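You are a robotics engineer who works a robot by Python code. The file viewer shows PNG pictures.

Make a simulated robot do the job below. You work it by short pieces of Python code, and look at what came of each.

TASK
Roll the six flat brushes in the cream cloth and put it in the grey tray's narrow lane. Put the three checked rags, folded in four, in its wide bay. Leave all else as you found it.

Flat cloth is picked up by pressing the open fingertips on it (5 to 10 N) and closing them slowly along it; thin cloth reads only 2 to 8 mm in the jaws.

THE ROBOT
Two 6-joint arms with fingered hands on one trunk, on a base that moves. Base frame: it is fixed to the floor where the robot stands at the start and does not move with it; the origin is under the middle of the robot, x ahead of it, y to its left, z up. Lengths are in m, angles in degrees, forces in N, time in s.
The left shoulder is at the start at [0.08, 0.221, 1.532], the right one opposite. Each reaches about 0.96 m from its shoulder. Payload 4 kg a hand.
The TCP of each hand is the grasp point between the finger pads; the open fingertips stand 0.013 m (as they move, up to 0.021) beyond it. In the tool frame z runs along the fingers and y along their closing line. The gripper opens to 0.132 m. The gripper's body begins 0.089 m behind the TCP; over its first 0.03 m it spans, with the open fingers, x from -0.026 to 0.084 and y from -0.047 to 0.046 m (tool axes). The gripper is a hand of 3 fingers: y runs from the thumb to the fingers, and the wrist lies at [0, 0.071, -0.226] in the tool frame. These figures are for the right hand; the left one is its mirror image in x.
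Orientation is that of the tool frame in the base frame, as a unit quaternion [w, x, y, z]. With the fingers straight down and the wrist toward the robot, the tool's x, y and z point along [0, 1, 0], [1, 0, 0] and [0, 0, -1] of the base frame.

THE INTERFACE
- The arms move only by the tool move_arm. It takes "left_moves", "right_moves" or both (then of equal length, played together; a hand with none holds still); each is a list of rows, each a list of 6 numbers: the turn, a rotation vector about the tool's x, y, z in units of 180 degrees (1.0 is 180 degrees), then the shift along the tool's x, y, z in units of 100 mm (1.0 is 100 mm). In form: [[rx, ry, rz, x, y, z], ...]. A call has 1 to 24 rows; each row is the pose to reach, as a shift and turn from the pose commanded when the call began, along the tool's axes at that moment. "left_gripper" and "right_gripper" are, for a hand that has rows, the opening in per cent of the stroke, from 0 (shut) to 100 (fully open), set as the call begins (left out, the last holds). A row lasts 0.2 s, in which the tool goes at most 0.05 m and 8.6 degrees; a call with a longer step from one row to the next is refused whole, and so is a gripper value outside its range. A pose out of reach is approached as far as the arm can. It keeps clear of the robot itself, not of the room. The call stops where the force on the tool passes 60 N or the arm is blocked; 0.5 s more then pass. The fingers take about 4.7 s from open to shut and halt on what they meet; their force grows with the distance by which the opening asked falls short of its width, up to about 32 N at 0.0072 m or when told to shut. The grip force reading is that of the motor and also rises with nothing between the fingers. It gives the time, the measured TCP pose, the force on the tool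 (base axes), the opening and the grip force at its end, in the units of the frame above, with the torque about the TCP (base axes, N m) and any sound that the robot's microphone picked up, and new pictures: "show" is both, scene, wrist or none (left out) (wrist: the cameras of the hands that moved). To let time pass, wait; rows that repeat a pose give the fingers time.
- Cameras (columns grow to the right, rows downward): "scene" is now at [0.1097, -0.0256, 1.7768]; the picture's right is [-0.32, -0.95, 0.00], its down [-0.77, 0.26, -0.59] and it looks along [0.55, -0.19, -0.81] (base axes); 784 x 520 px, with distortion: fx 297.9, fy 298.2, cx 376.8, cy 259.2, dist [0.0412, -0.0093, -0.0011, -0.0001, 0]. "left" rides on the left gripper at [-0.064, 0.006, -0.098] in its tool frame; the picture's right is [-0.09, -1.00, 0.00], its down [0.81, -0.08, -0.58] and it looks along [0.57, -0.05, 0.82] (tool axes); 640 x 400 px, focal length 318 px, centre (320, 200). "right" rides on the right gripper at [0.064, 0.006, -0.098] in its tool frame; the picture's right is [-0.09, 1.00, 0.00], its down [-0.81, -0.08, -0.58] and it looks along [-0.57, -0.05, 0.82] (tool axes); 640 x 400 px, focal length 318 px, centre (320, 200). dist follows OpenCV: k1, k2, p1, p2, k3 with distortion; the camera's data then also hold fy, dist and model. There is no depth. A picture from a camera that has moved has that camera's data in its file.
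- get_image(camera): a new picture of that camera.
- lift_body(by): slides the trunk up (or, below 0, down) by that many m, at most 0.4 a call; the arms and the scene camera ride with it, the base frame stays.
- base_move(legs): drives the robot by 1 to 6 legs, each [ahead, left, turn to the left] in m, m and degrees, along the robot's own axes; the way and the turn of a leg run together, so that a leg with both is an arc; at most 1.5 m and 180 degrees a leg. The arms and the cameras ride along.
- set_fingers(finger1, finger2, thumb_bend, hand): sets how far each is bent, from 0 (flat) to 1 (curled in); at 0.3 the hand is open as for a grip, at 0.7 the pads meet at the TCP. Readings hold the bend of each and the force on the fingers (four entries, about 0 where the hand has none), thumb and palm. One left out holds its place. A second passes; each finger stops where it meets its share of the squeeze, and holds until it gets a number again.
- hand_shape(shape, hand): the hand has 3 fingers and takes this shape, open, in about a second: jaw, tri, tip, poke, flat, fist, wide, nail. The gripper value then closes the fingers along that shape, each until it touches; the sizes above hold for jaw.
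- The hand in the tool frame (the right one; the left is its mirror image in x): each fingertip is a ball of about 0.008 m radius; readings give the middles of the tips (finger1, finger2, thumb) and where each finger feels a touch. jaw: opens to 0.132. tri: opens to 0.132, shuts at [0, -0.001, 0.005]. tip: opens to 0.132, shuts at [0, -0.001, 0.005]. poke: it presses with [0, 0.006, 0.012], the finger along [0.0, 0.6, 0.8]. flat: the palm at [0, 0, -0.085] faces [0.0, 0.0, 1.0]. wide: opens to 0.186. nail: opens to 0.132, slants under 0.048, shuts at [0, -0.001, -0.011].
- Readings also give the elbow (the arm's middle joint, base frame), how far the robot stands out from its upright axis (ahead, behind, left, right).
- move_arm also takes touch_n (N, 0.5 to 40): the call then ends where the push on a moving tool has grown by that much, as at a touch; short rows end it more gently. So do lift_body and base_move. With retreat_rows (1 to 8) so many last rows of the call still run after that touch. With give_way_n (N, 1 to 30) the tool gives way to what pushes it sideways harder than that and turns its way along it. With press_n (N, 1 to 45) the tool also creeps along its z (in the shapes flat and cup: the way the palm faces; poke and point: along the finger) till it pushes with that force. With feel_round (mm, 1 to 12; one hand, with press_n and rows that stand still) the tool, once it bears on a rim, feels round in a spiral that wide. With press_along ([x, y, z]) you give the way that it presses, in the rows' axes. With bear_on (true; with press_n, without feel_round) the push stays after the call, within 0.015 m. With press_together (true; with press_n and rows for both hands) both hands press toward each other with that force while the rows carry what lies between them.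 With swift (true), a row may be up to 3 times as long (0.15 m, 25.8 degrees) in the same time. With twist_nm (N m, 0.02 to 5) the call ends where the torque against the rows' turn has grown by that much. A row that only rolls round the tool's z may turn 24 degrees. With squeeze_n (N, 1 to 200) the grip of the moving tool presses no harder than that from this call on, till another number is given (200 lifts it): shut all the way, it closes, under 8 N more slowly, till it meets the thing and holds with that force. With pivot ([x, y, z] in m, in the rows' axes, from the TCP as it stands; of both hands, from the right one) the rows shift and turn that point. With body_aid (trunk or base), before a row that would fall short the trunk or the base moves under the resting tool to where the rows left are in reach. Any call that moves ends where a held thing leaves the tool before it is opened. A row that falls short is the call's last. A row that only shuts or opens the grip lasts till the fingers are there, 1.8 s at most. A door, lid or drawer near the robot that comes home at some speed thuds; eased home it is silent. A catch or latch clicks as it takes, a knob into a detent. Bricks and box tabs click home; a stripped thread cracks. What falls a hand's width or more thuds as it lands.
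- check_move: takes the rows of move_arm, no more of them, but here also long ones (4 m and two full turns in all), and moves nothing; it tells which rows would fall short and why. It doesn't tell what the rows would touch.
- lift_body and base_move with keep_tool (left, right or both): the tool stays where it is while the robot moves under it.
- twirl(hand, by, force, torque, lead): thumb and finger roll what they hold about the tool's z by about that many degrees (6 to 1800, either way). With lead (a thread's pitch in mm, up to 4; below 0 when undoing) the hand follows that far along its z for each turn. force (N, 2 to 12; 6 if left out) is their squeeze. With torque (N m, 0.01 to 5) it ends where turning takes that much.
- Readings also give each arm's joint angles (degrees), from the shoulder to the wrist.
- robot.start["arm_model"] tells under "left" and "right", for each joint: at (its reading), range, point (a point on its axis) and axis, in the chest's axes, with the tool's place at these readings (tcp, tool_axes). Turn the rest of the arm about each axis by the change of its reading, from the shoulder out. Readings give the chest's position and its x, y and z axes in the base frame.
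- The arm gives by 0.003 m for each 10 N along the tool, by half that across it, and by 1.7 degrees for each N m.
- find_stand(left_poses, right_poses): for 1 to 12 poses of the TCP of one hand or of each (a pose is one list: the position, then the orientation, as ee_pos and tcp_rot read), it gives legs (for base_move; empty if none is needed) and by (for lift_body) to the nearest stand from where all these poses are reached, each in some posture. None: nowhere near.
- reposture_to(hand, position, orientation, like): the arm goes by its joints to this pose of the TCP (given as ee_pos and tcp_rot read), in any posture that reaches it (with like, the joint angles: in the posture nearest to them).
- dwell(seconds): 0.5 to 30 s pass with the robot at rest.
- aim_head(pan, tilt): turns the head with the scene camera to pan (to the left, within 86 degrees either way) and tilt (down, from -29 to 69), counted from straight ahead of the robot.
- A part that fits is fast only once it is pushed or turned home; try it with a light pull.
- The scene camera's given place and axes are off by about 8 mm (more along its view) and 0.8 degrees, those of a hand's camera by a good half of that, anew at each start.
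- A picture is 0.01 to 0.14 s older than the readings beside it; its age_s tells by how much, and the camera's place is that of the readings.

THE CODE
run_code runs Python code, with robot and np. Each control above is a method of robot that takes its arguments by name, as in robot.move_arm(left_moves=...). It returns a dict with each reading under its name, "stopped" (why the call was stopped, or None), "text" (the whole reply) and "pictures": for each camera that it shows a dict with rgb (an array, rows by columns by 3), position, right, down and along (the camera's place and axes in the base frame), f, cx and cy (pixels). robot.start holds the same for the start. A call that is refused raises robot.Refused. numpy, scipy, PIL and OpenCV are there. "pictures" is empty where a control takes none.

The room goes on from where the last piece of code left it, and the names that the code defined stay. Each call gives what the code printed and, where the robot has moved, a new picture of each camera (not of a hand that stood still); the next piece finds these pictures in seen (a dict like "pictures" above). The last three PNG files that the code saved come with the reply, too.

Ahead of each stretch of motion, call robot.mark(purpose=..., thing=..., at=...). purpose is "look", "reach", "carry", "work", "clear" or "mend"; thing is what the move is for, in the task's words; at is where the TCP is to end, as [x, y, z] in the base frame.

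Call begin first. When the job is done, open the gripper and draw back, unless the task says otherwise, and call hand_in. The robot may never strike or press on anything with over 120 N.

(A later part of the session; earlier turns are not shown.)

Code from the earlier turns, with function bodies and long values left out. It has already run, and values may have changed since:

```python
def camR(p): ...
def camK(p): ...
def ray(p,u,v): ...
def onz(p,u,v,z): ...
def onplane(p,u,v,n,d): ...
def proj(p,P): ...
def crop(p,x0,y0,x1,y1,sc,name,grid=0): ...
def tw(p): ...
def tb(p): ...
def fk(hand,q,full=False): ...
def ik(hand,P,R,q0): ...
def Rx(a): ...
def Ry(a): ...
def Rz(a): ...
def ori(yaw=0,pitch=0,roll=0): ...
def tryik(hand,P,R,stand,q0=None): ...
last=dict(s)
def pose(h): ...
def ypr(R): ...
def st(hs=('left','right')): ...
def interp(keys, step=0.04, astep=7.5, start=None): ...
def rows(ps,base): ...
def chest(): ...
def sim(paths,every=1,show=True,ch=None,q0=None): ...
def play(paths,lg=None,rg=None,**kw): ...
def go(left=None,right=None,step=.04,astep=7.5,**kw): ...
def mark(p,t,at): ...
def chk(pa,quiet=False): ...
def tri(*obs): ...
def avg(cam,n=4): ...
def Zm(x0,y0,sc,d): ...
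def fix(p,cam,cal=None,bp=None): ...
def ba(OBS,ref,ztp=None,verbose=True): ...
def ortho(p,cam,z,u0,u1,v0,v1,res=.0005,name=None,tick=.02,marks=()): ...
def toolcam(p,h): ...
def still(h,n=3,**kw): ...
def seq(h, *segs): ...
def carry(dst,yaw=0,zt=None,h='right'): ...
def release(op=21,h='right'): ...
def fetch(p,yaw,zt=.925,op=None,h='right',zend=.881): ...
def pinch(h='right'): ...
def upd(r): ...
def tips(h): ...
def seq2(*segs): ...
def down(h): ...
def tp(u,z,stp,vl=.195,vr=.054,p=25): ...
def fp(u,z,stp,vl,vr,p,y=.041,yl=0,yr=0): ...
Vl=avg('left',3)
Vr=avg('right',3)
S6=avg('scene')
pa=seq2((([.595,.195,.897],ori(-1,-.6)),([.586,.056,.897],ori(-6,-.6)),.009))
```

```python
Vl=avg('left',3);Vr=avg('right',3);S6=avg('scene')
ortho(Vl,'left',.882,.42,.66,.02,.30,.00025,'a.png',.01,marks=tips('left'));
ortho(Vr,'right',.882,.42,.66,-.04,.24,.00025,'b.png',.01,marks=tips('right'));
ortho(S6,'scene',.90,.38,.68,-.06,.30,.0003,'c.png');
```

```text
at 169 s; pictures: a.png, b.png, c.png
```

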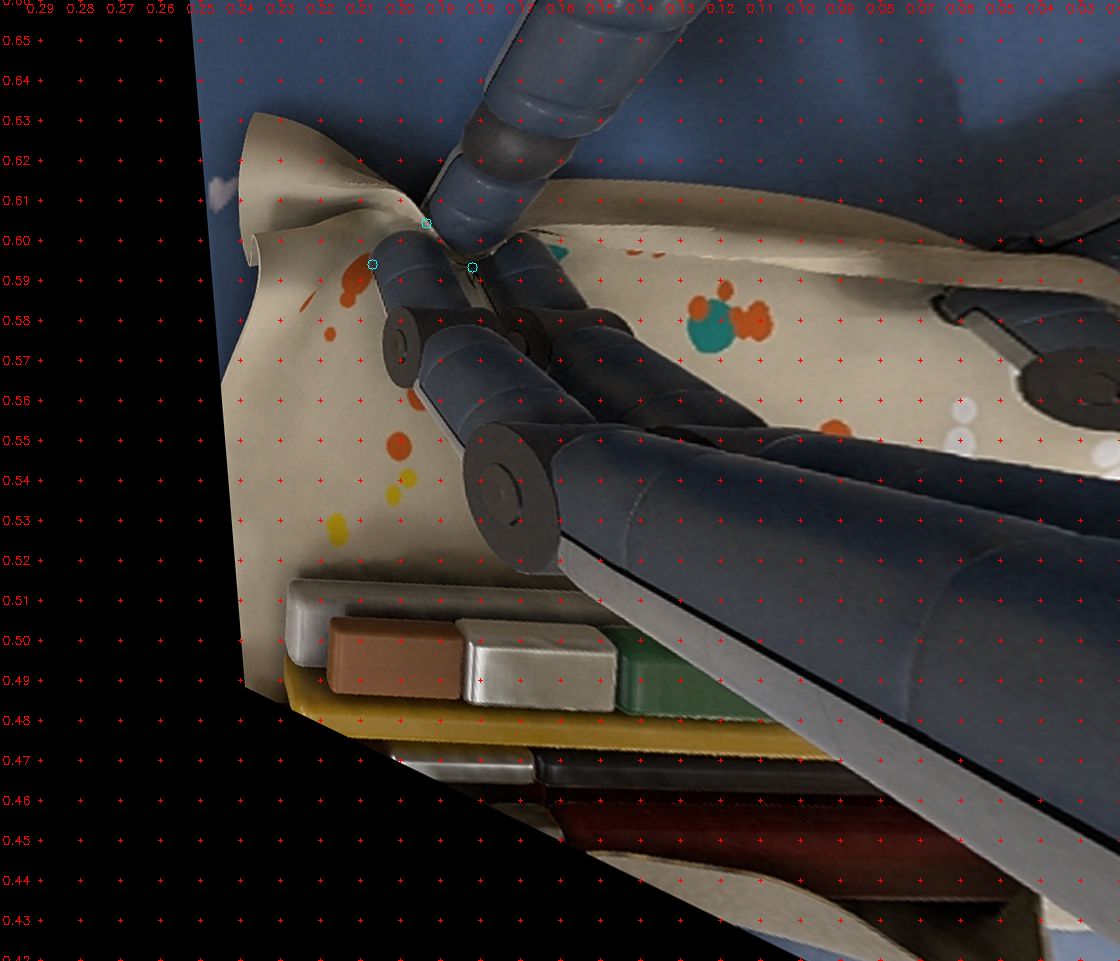

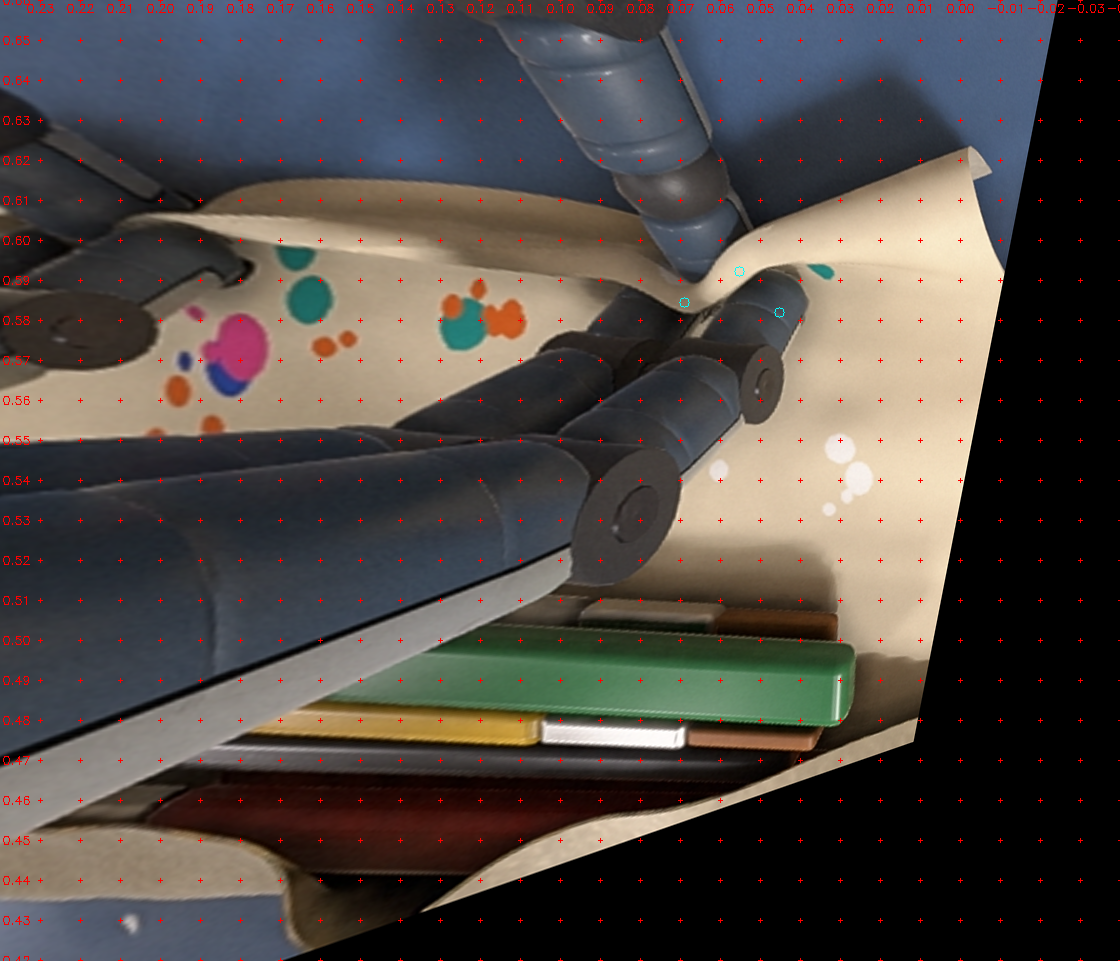

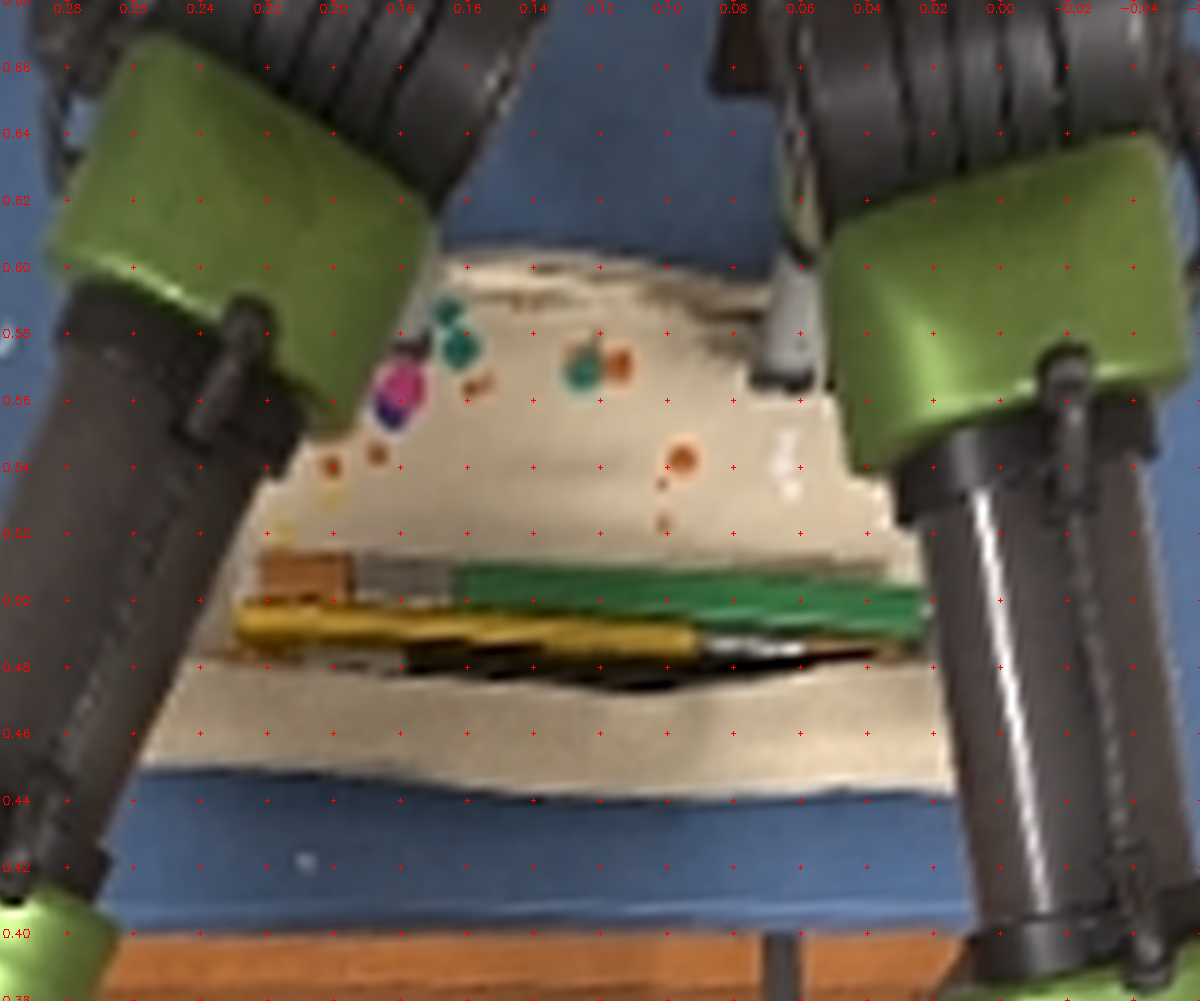

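```python
def E(ul,ur,z,p,stp,vl=.197,vr=.054,yl=-2,yr=-4,zr=None):
    o=ori(0,p)@np.array([0,0,.005])
    return (([ul-o[0],vl,z-o[2]],ori(yl,p)),([ur-o[0],vr,(zr or z)-o[2]],ori(yr,p)),stp)
segs=[E(.594,.583,.905,0,.008,.195,.056,-1,-6)]
for a in (35,55,75,90):
    c,s_=np.cos(np.radians(a)),np.sin(np.radians(a))
    segs.append(E(.5145+.087*c,.508+.082*c,.882+.087*s_,0,.016,zr=.882+.082*s_))
for a,p in ((112,5),(135,12),(152,18)):
    c,s_=np.cos(np.radians(a)),np.sin(np.radians(a))
    segs.append(E(.5135+.066*c,.507+.061*c,.903+.066*s_,p,.013,zr=.903+.061*s_))
segs.append(E(.447,.445,.918,24,.009))
pa=seq2(*segs); print(len(pa['left']))
mark('work','cream cloth',pa['right'][-1][0])
if chk(pa,True): play(pa)
st(); print(tips('left'),tips('right'))
```

```text
21
t 173.5 stopped None
left [0.4446 0.1948 0.9188] ypr [-2.1 23.8 -0.4] F [-0.4 -7.6 -0.1] open 0.0 grip 31.9 [0.1, 0.0, 0.0, 0.0, 0.1, 0.0] q [-50.2, -16.3, 0.0, 118.6, -50.1, -60.8, -123.8]
right [0.4424 0.0548 0.9188] ypr [-3.5 23.6  0.6] F [-3.7  6.3 -0.3] open 0.0 grip 32.3 [0.1, 0.0, 0.0, 0.0, 0.0, 0.0] q [-27.6, -29.0, 0.0, 127.4, -39.0, -45.3, -133.7]
[[0.4454 0.2074 0.913 ]
 [0.4438 0.1826 0.9137]
 [0.4533 0.1939 0.9198]] [[0.4412 0.0432 0.9128]
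 [0.4423 0.0671 0.9141]
 [0.4495 0.0537 0.9185]]
at 174 s; pictures: scene, right, left
```

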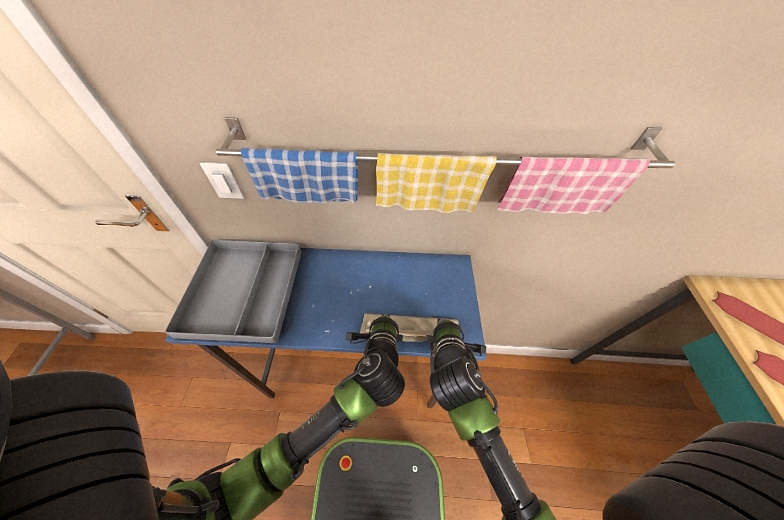

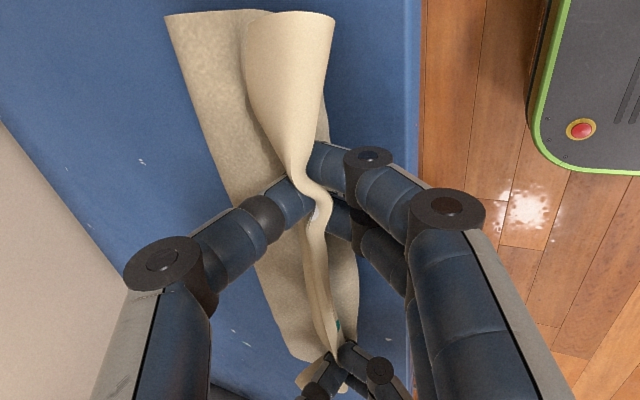

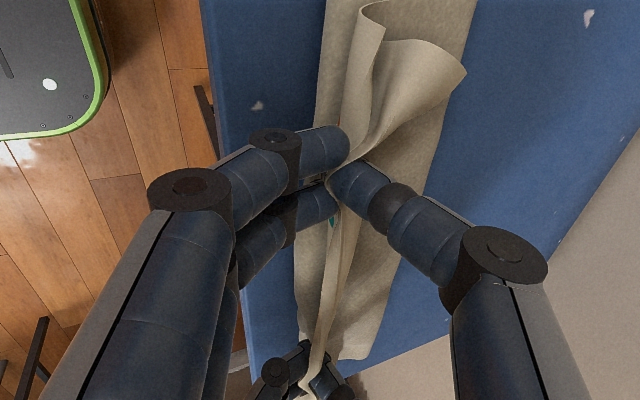

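```python
Vl=avg('left',3);Vr=avg('right',3);S6=avg('scene')
ortho(Vl,'left',.897,.40,.56,.0,.28,.0002,'a.png',.01,marks=tips('left'));
ortho(Vr,'right',.897,.40,.56,-.04,.24,.0002,'b.png',.01,marks=tips('right'));
ortho(S6,'scene',.90,.38,.58,-.06,.30,.0003,'c.png');
```

```text
at 174 s; pictures: a.png, b.png, c.png
```

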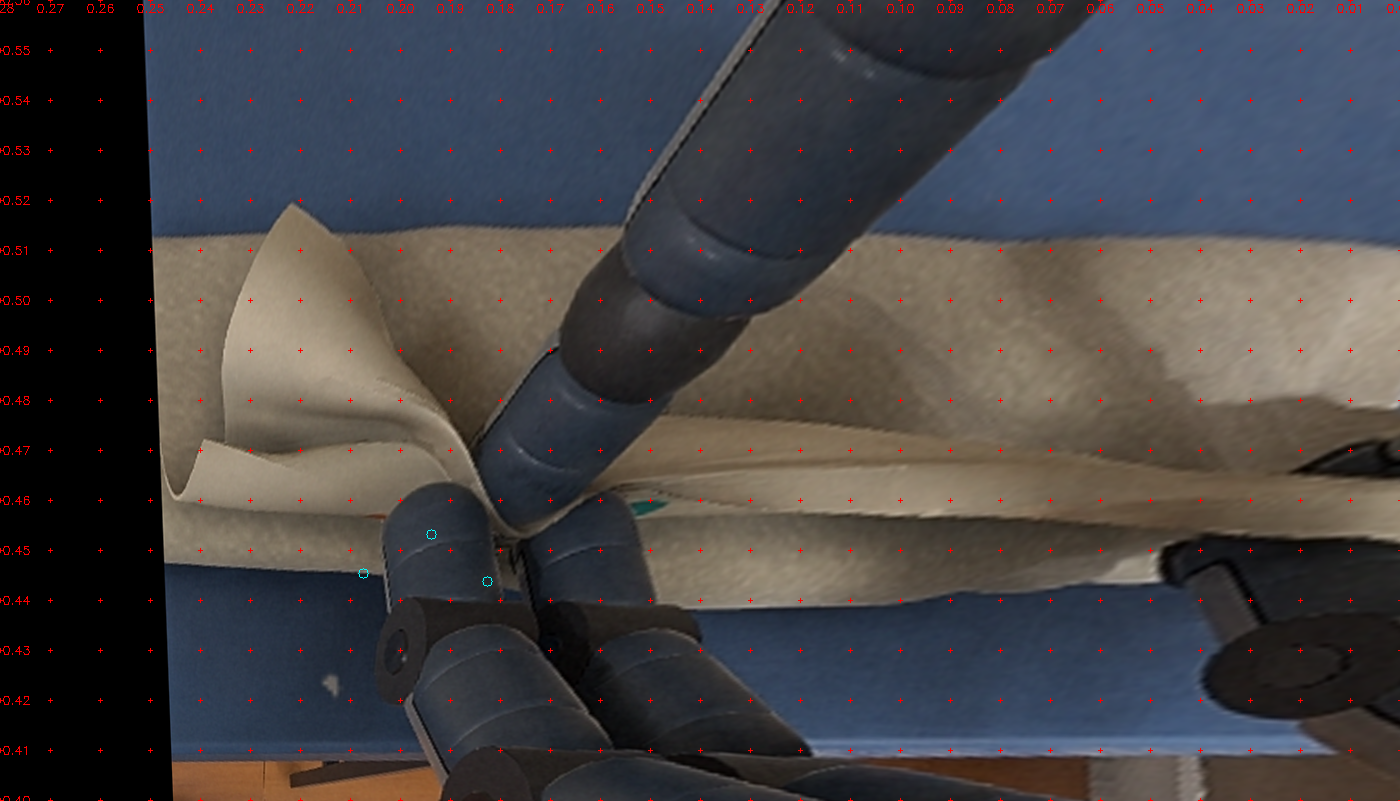

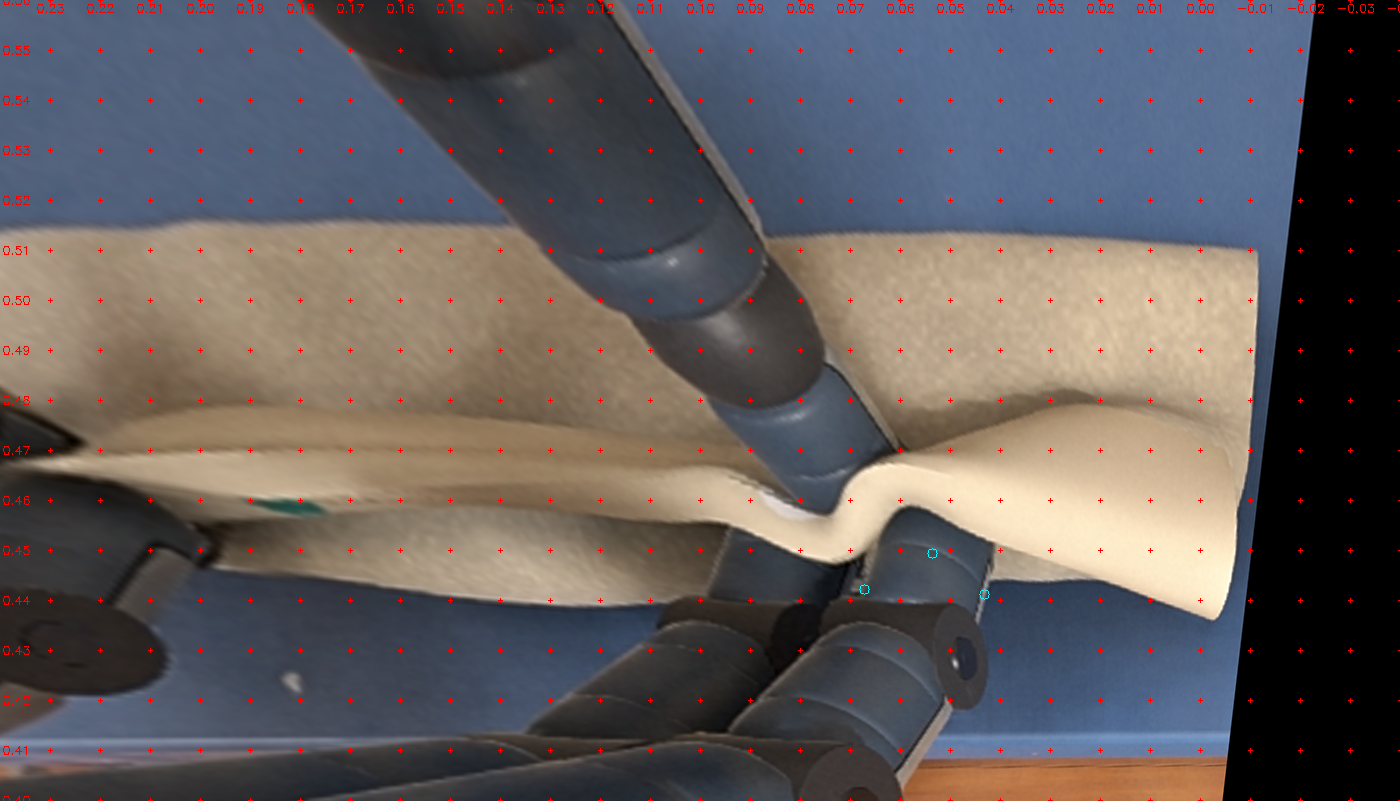

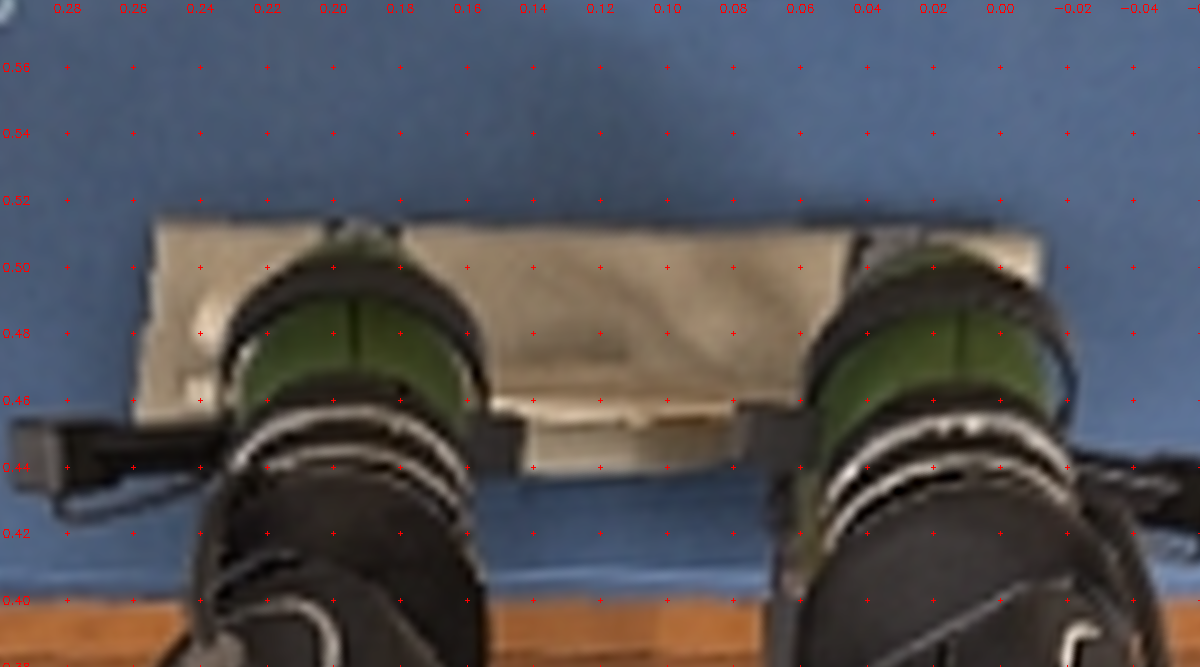

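```python
pa=seq2(E(.426,.424,.917,26,.005,vl=.1945,vr=.0555))
if chk(pa,True): play(pa)
st(); print(tips('left'),tips('right'))
Vl=avg('left',3);Vr=avg('right',3);S6=avg('scene')
ortho(Vl,'left',.897,.38,.54,.0,.28,.0002,'a.png',.01,marks=tips('left'));
ortho(Vr,'right',.897,.38,.54,-.04,.24,.0002,'b.png',.01,marks=tips('right'));
```

```text
t 175.0 stopped None
left [0.4236 0.1946 0.9203] ypr [-1.7 26.   0.1] F [ 0.3 -5.9 -0.4] open 0.0 grip 32.0 [0.1, 0.1, 0.0, 0.1, 0.0, 0.0] q [-55.3, -18.7, 0.0, 119.7, -55.9, -63.3, -118.2]
right [0.4218 0.0551 0.9214] ypr [-4.2 26.1  0.2] F [-4.   5.5 -0.3] open 0.0 grip 31.6 [0.0, 0.0, 0.0, 0.0, 0.1, 0.0] q [-32.6, -32.9, 0.0, 128.7, -48.1, -45.8, -123.7]
[[0.4246 0.2073 0.9146]
 [0.4231 0.1825 0.9151]
 [0.4323 0.1937 0.9216]] [[0.4208 0.0435 0.9154]
 [0.422  0.0674 0.9166]
 [0.4289 0.0538 0.9214]]
at 175 s; pictures: scene, right, left, a.png, b.png
```

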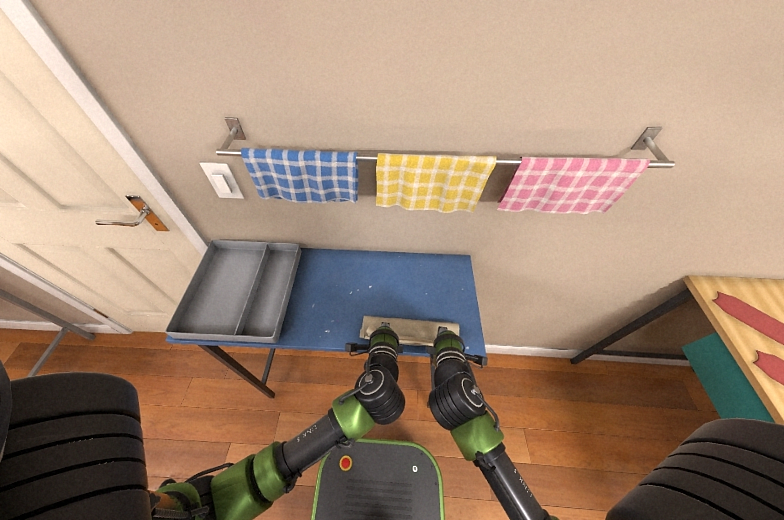

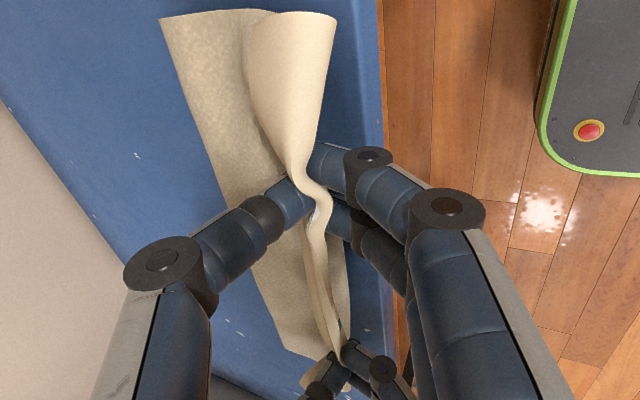

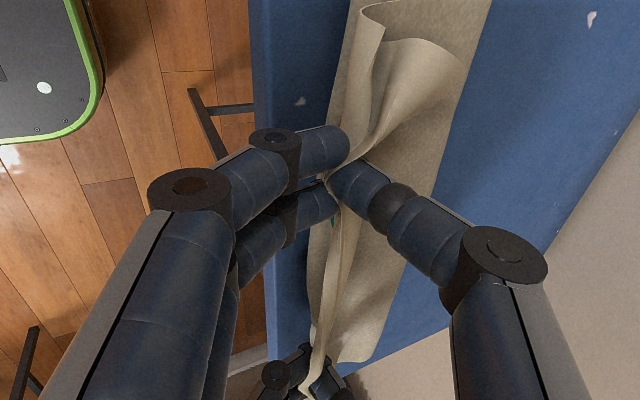

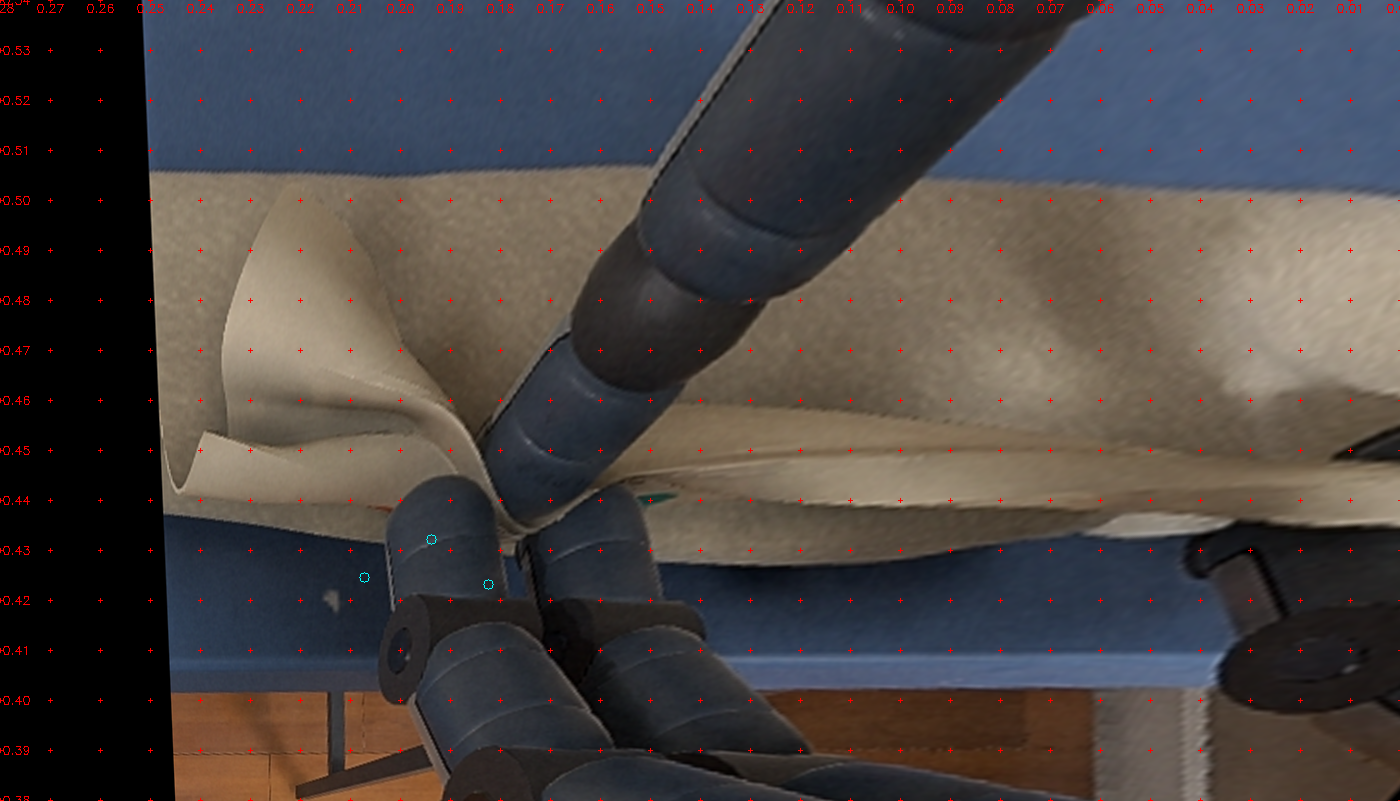

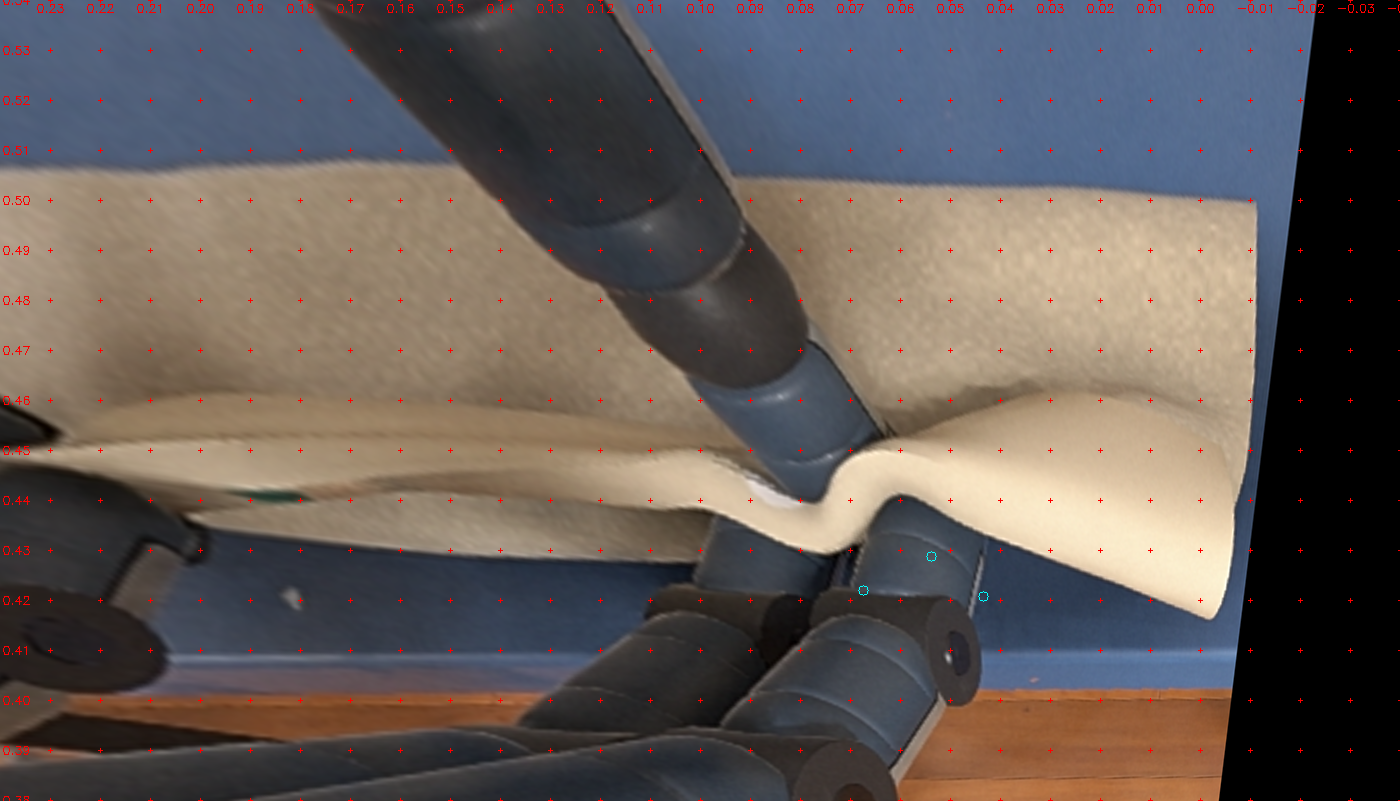

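```python
kw=dict(vl=.1935,vr=.056)
segs=[E(.446,.444,.921,22,.008,**kw)]
for a,p in ((150,16),(130,8),(110,2),(90,0)):
    c,s_=np.cos(np.radians(a)),np.sin(np.radians(a))
    segs.append(E(.504+.068*c,.499+.064*c,.903+.068*s_,p,.026,zr=.903+.064*s_,**kw))
for a in (68,45,25,8):
    c,s_=np.cos(np.radians(a)),np.sin(np.radians(a))
    segs.append(E(.504+.094*c,.499+.089*c,.882+.094*s_,0,.02,zr=.882+.089*s_,**kw))
pa=seq2(*segs); print(len(pa['left']))
mark('mend','cream cloth',pa['right'][-1][0])
if chk(pa,True): play(pa)
st(); print(tips('left'),tips('right'))
S6=avg('scene'); ortho(S6,'scene',.895,.38,.68,-.06,.30,.0003,'c.png');
```

```text
16
t 178.6 stopped None
left [0.5969 0.1944 0.9008] ypr [-2.1  0.2  0.1] F [-1.2 -5.  -0.4] open 0.0 grip 31.8 [0.1, 0.0, 0.0, 0.1, 0.0, 0.0] q [-27.5, 13.0, 0.0, 92.1, -17.3, -68.5, -153.7]
right [0.5872 0.0555 0.8997] ypr [-3.9  0.2 -0.3] F [-0.3  4.7 -0.5] open 0.0 grip 32.4 [0.0, 0.1, 0.0, 0.0, 0.0, 0.0] q [-13.2, 5.3, 0.0, 101.8, -12.2, -68.6, -162.3]
[[0.5954 0.2071 0.8952]
 [0.5942 0.1823 0.8964]
 [0.6053 0.1935 0.8982]] [[0.5837 0.0438 0.8948]
 [0.5852 0.0677 0.8952]
 [0.5935 0.0542 0.8966]]
at 179 s; pictures: scene, right, left, c.png
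```

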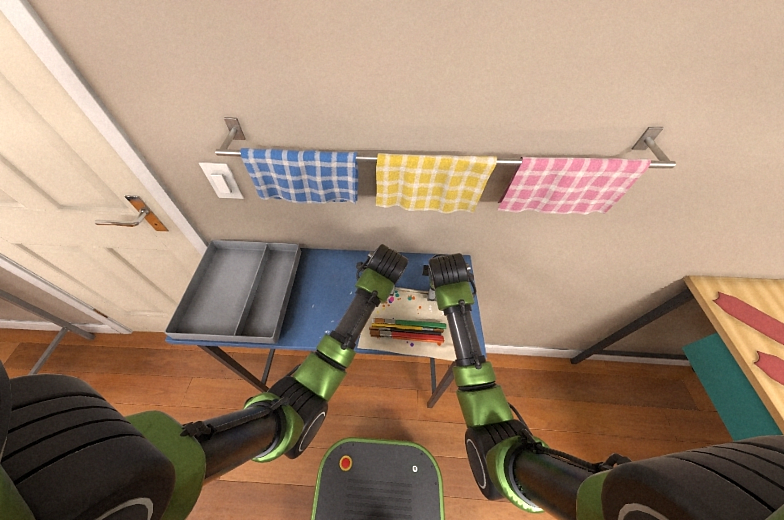

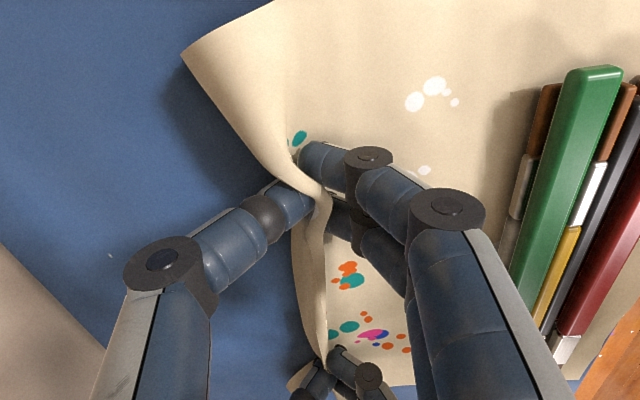

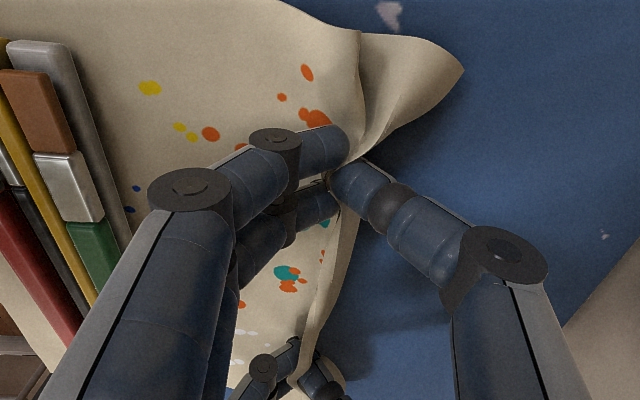

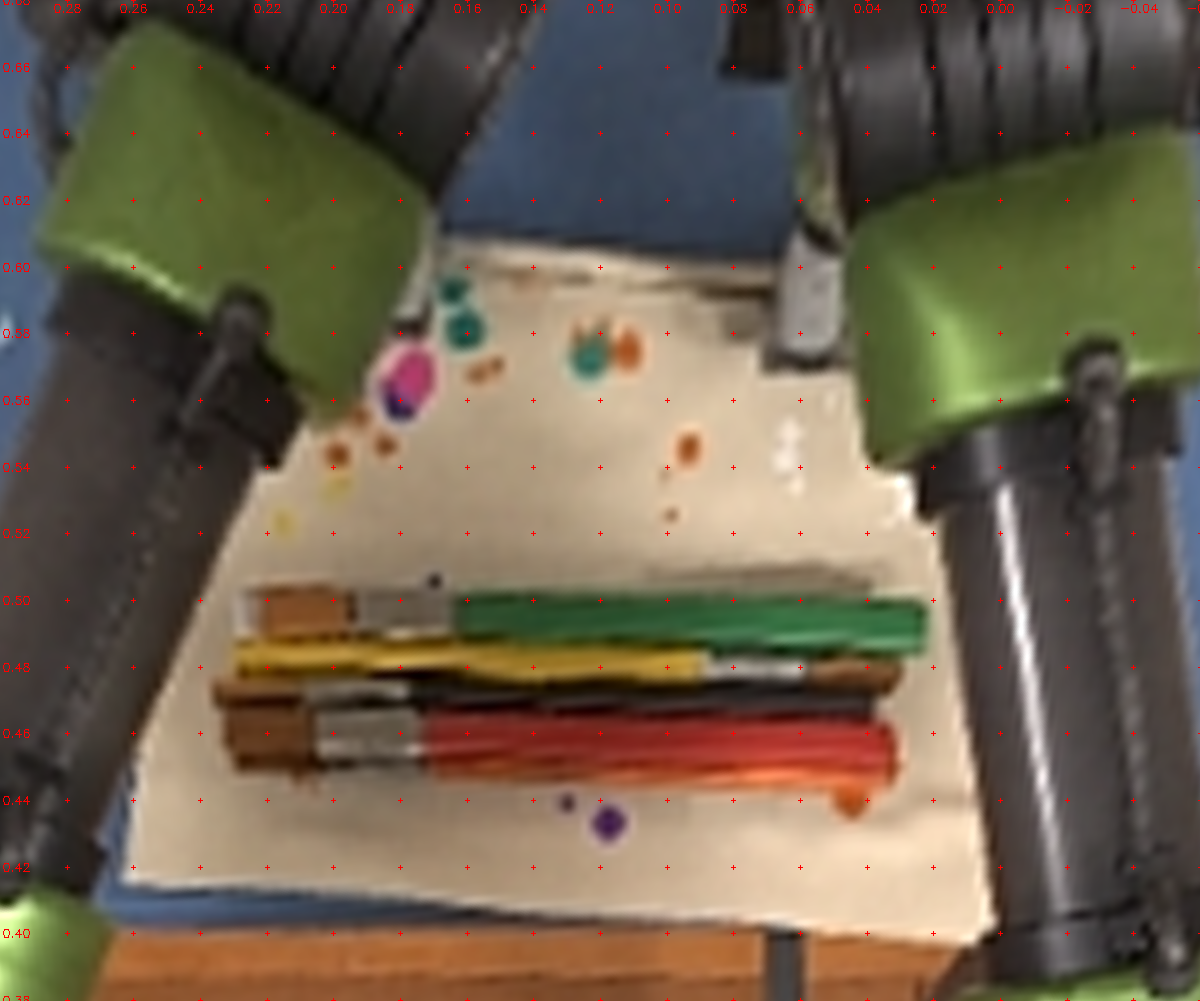

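```python
Pl,Rl=pose('left');Pr,Rr=pose('right')
mark('mend','flat brushes',[.475,.066,.896])
pa=seq2(((Pl+[.014,0,0],Rl),(Pr+[.014,0,0],Rr),.003),((Pl+[.018,0,.035],Rl),(Pr+[.018,0,.035],Rr),.01),(([.50,.19,.94],ori(-2)),([.495,.07,.94],ori(-3)),.03),(([.477,.188,.925],ori(-2)),([.473,.072,.925],ori(-2)),.02))
if chk(pa,True): play(pa,lg=62,rg=62)
st(); print(tips('left'),tips('right'))
Vl=avg('left',3);Vr=avg('right',3)
ortho(Vl,'left',.885,.39,.65,.0,.28,.00025,'a.png',.01,marks=tips('left'));
ortho(Vr,'right',.885,.39,.65,-.04,.24,.00025,'b.png',.01,marks=tips('right'));
```

```text
t 182.1 stopped None
left [0.4768 0.189  0.9248] ypr [-1.9 -0.   0.2] F [ 0.1 -0.4 -0.9] open 0.0822 grip 0.1 [0.0, 0.0, 0.0, 0.0, 0.1, 0.0] q [-36.8, -0.8, 0.0, 113.0, -22.1, -78.5, -147.5]
right [0.473  0.0709 0.9245] ypr [-2.1 -0.  -0. ] F [ 0.1 -0.6 -0.3] open 0.0822 grip 0.0 [0.0, 0.0, 0.1, 0.0, 0.0, 0.0] q [-20.3, -9.5, 0.0, 121.8, -14.8, -75.0, -158.5]
[[0.4282 0.2023 0.9202]
 [0.4281 0.1787 0.9196]
 [0.527  0.1872 0.9211]] [[0.4238 0.0609 0.9197]
 [0.4246 0.0848 0.9186]
 [0.5231 0.0691 0.9206]]
at 182 s; pictures: scene, right, left, a.png, b.png
```

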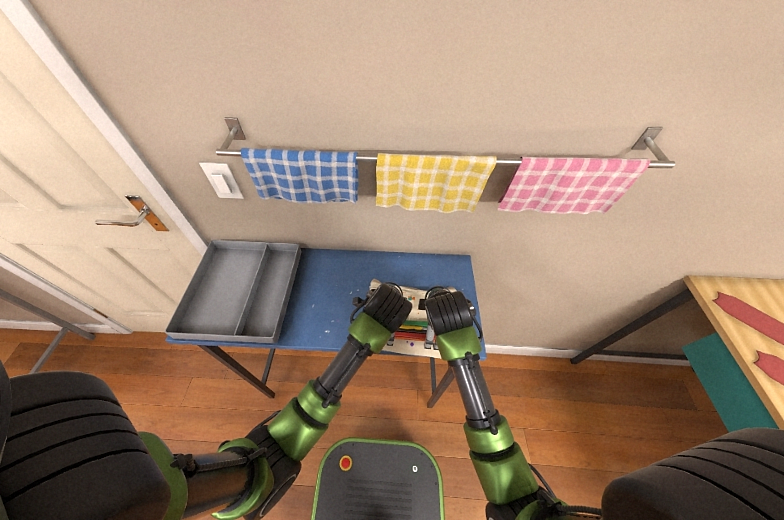

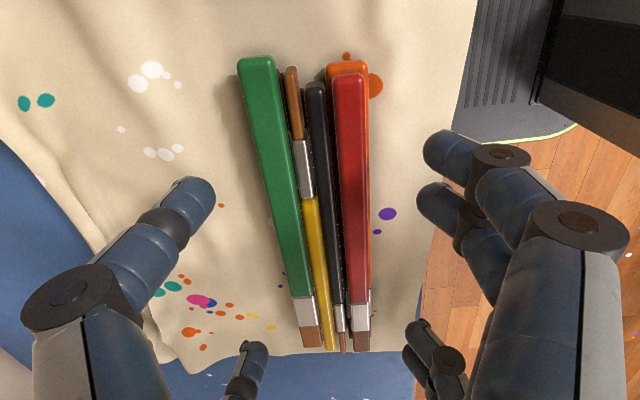

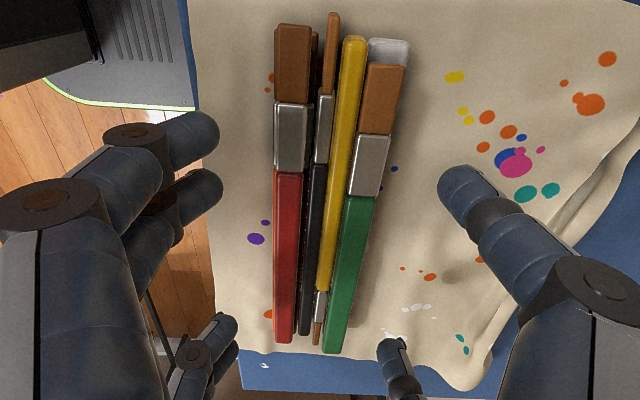

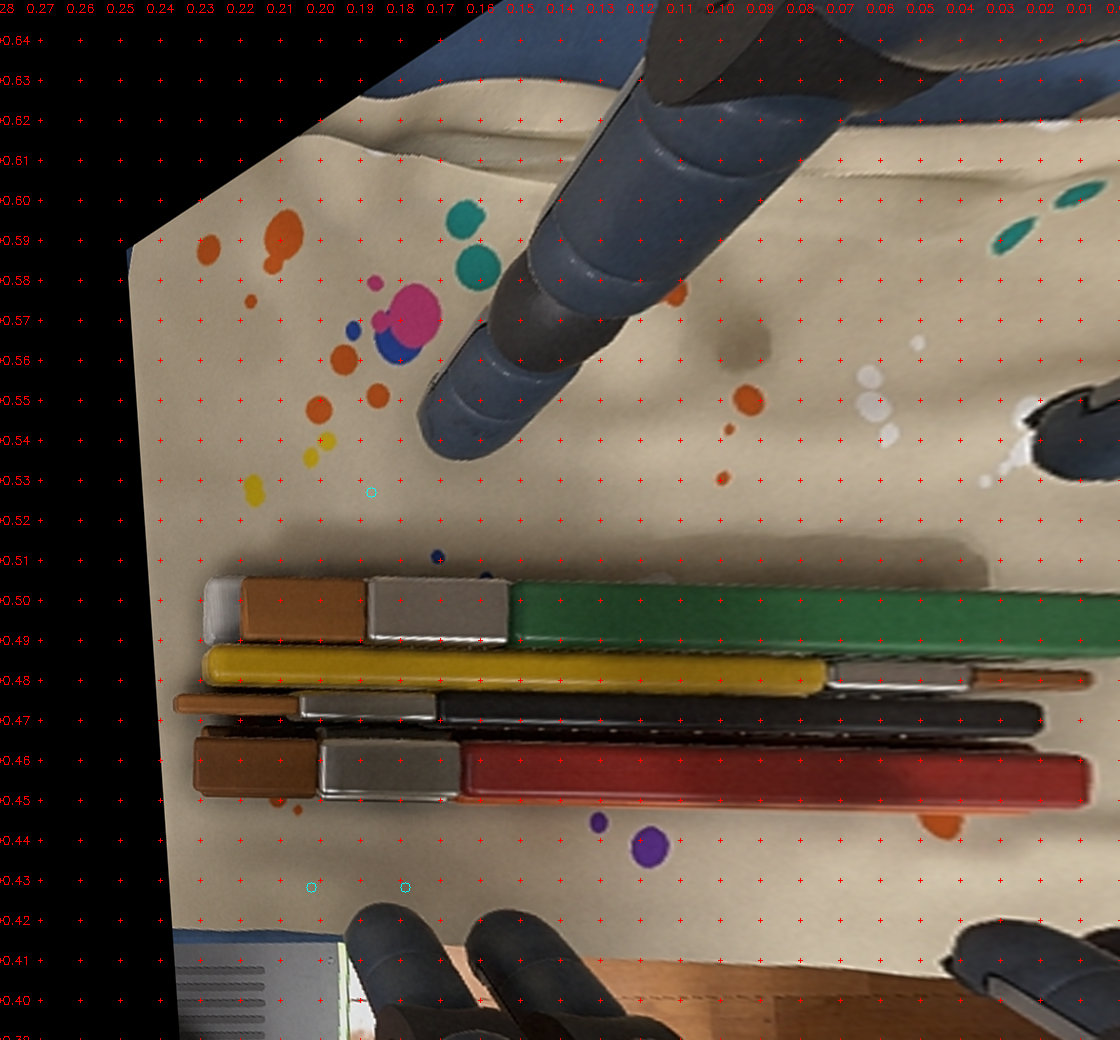

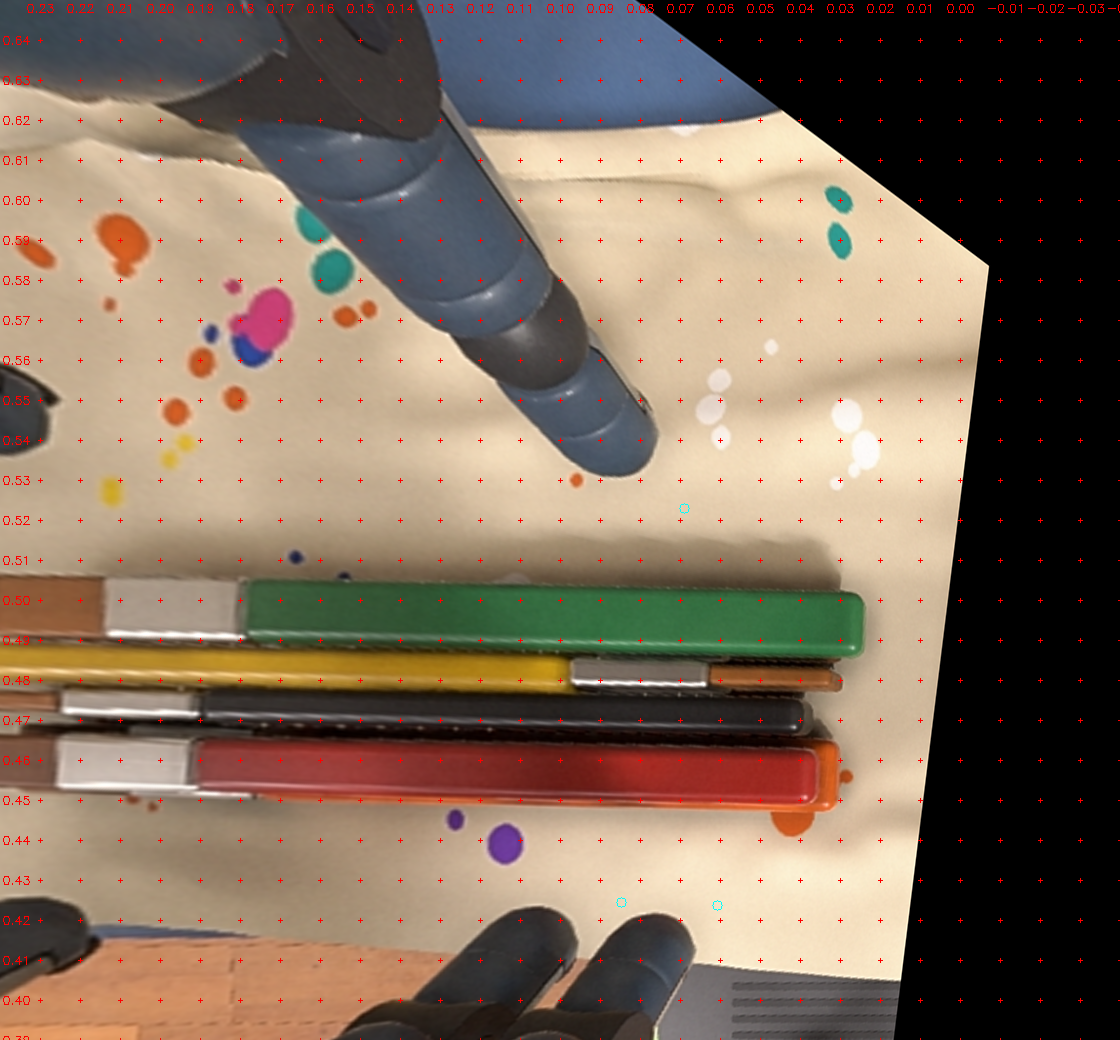

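```python
pa=seq2((([.4772,.182,.8957],ori(-1.2)),([.4748,.078,.8957],ori(-1.2)),.01))
if chk(pa,True): play(pa)
still(['left','right'],2,left_gripper=28,right_gripper=28,squeeze_n=4); st()
if min(last['left_opening'],last['right_opening'])>.042:
    mark('carry','flat brushes',[.524,.075,.896])
    pa=seq2((([.4772,.182,.8995],ori(-1.2)),([.4748,.078,.8995],ori(-1.2)),.002),(([.529,.180,.8995],ori(-2.8)),([.5237,.076,.8995],ori(-2.8)),.008),(([.529,.180,.8957],ori(-2.8)),([.5237,.076,.8957],ori(-2.8)),.002))
    if chk(pa,True): play(pa)
    st()
Vl=avg('left',3);Vr=avg('right',3)
ortho(Vl,'left',.885,.39,.65,.0,.28,.00025,'a.png',.01,marks=tips('left'));
ortho(Vr,'right',.885,.39,.65,-.04,.24,.00025,'b.png',.01,marks=tips('right'));
```

```text
t 184.6 stopped stopped in row 1 (left hand): the held thing left the tool; the commanded pose is now the measured one
left [0.4772 0.1825 0.8954] ypr [-1.4 -0.1  0.2] F [-0.1 -0.7  0.1] open 0.049 grip 4.1 [2.0, 2.0, 0.0, 0.0, 4.2, 0.1] q [-37.7, -1.0, 0.0, 108.3, -23.2, -74.6, -144.3]
right [0.4744 0.0781 0.8961] ypr [-1.6 -0.2 -0. ] F [-0.  -0.2 -0.1] open 0.0496 grip 3.9 [1.3, 1.5, 0.1, 0.1, 2.7, 0.0] q [-21.3, -10.0, 0.0, 117.4, -15.5, -70.5, -156.6]
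t 187.7 stopped None
left [0.5301 0.1799 0.8982] ypr [-2.9  0.4  0.1] F [0.3 0.5 5.2] open 0.0477 grip 4.3 [2.1, 2.2, 0.0, 0.0, 7.4, 0.0] q [-33.4, 5.3, 0.0, 101.3, -20.3, -71.4, -149.4]
right [0.524  0.0761 0.8976] ypr [-2.7  0.2  0.1] F [-0.5 -2.   4.7] open 0.0477 grip 4.2 [2.6, 2.4, 0.0, 0.0, 6.5, 0.0] q [-18.3, -3.0, 0.0, 110.7, -14.4, -70.0, -158.5]
at 188 s; pictures: scene, right, left, a.png, b.png
```

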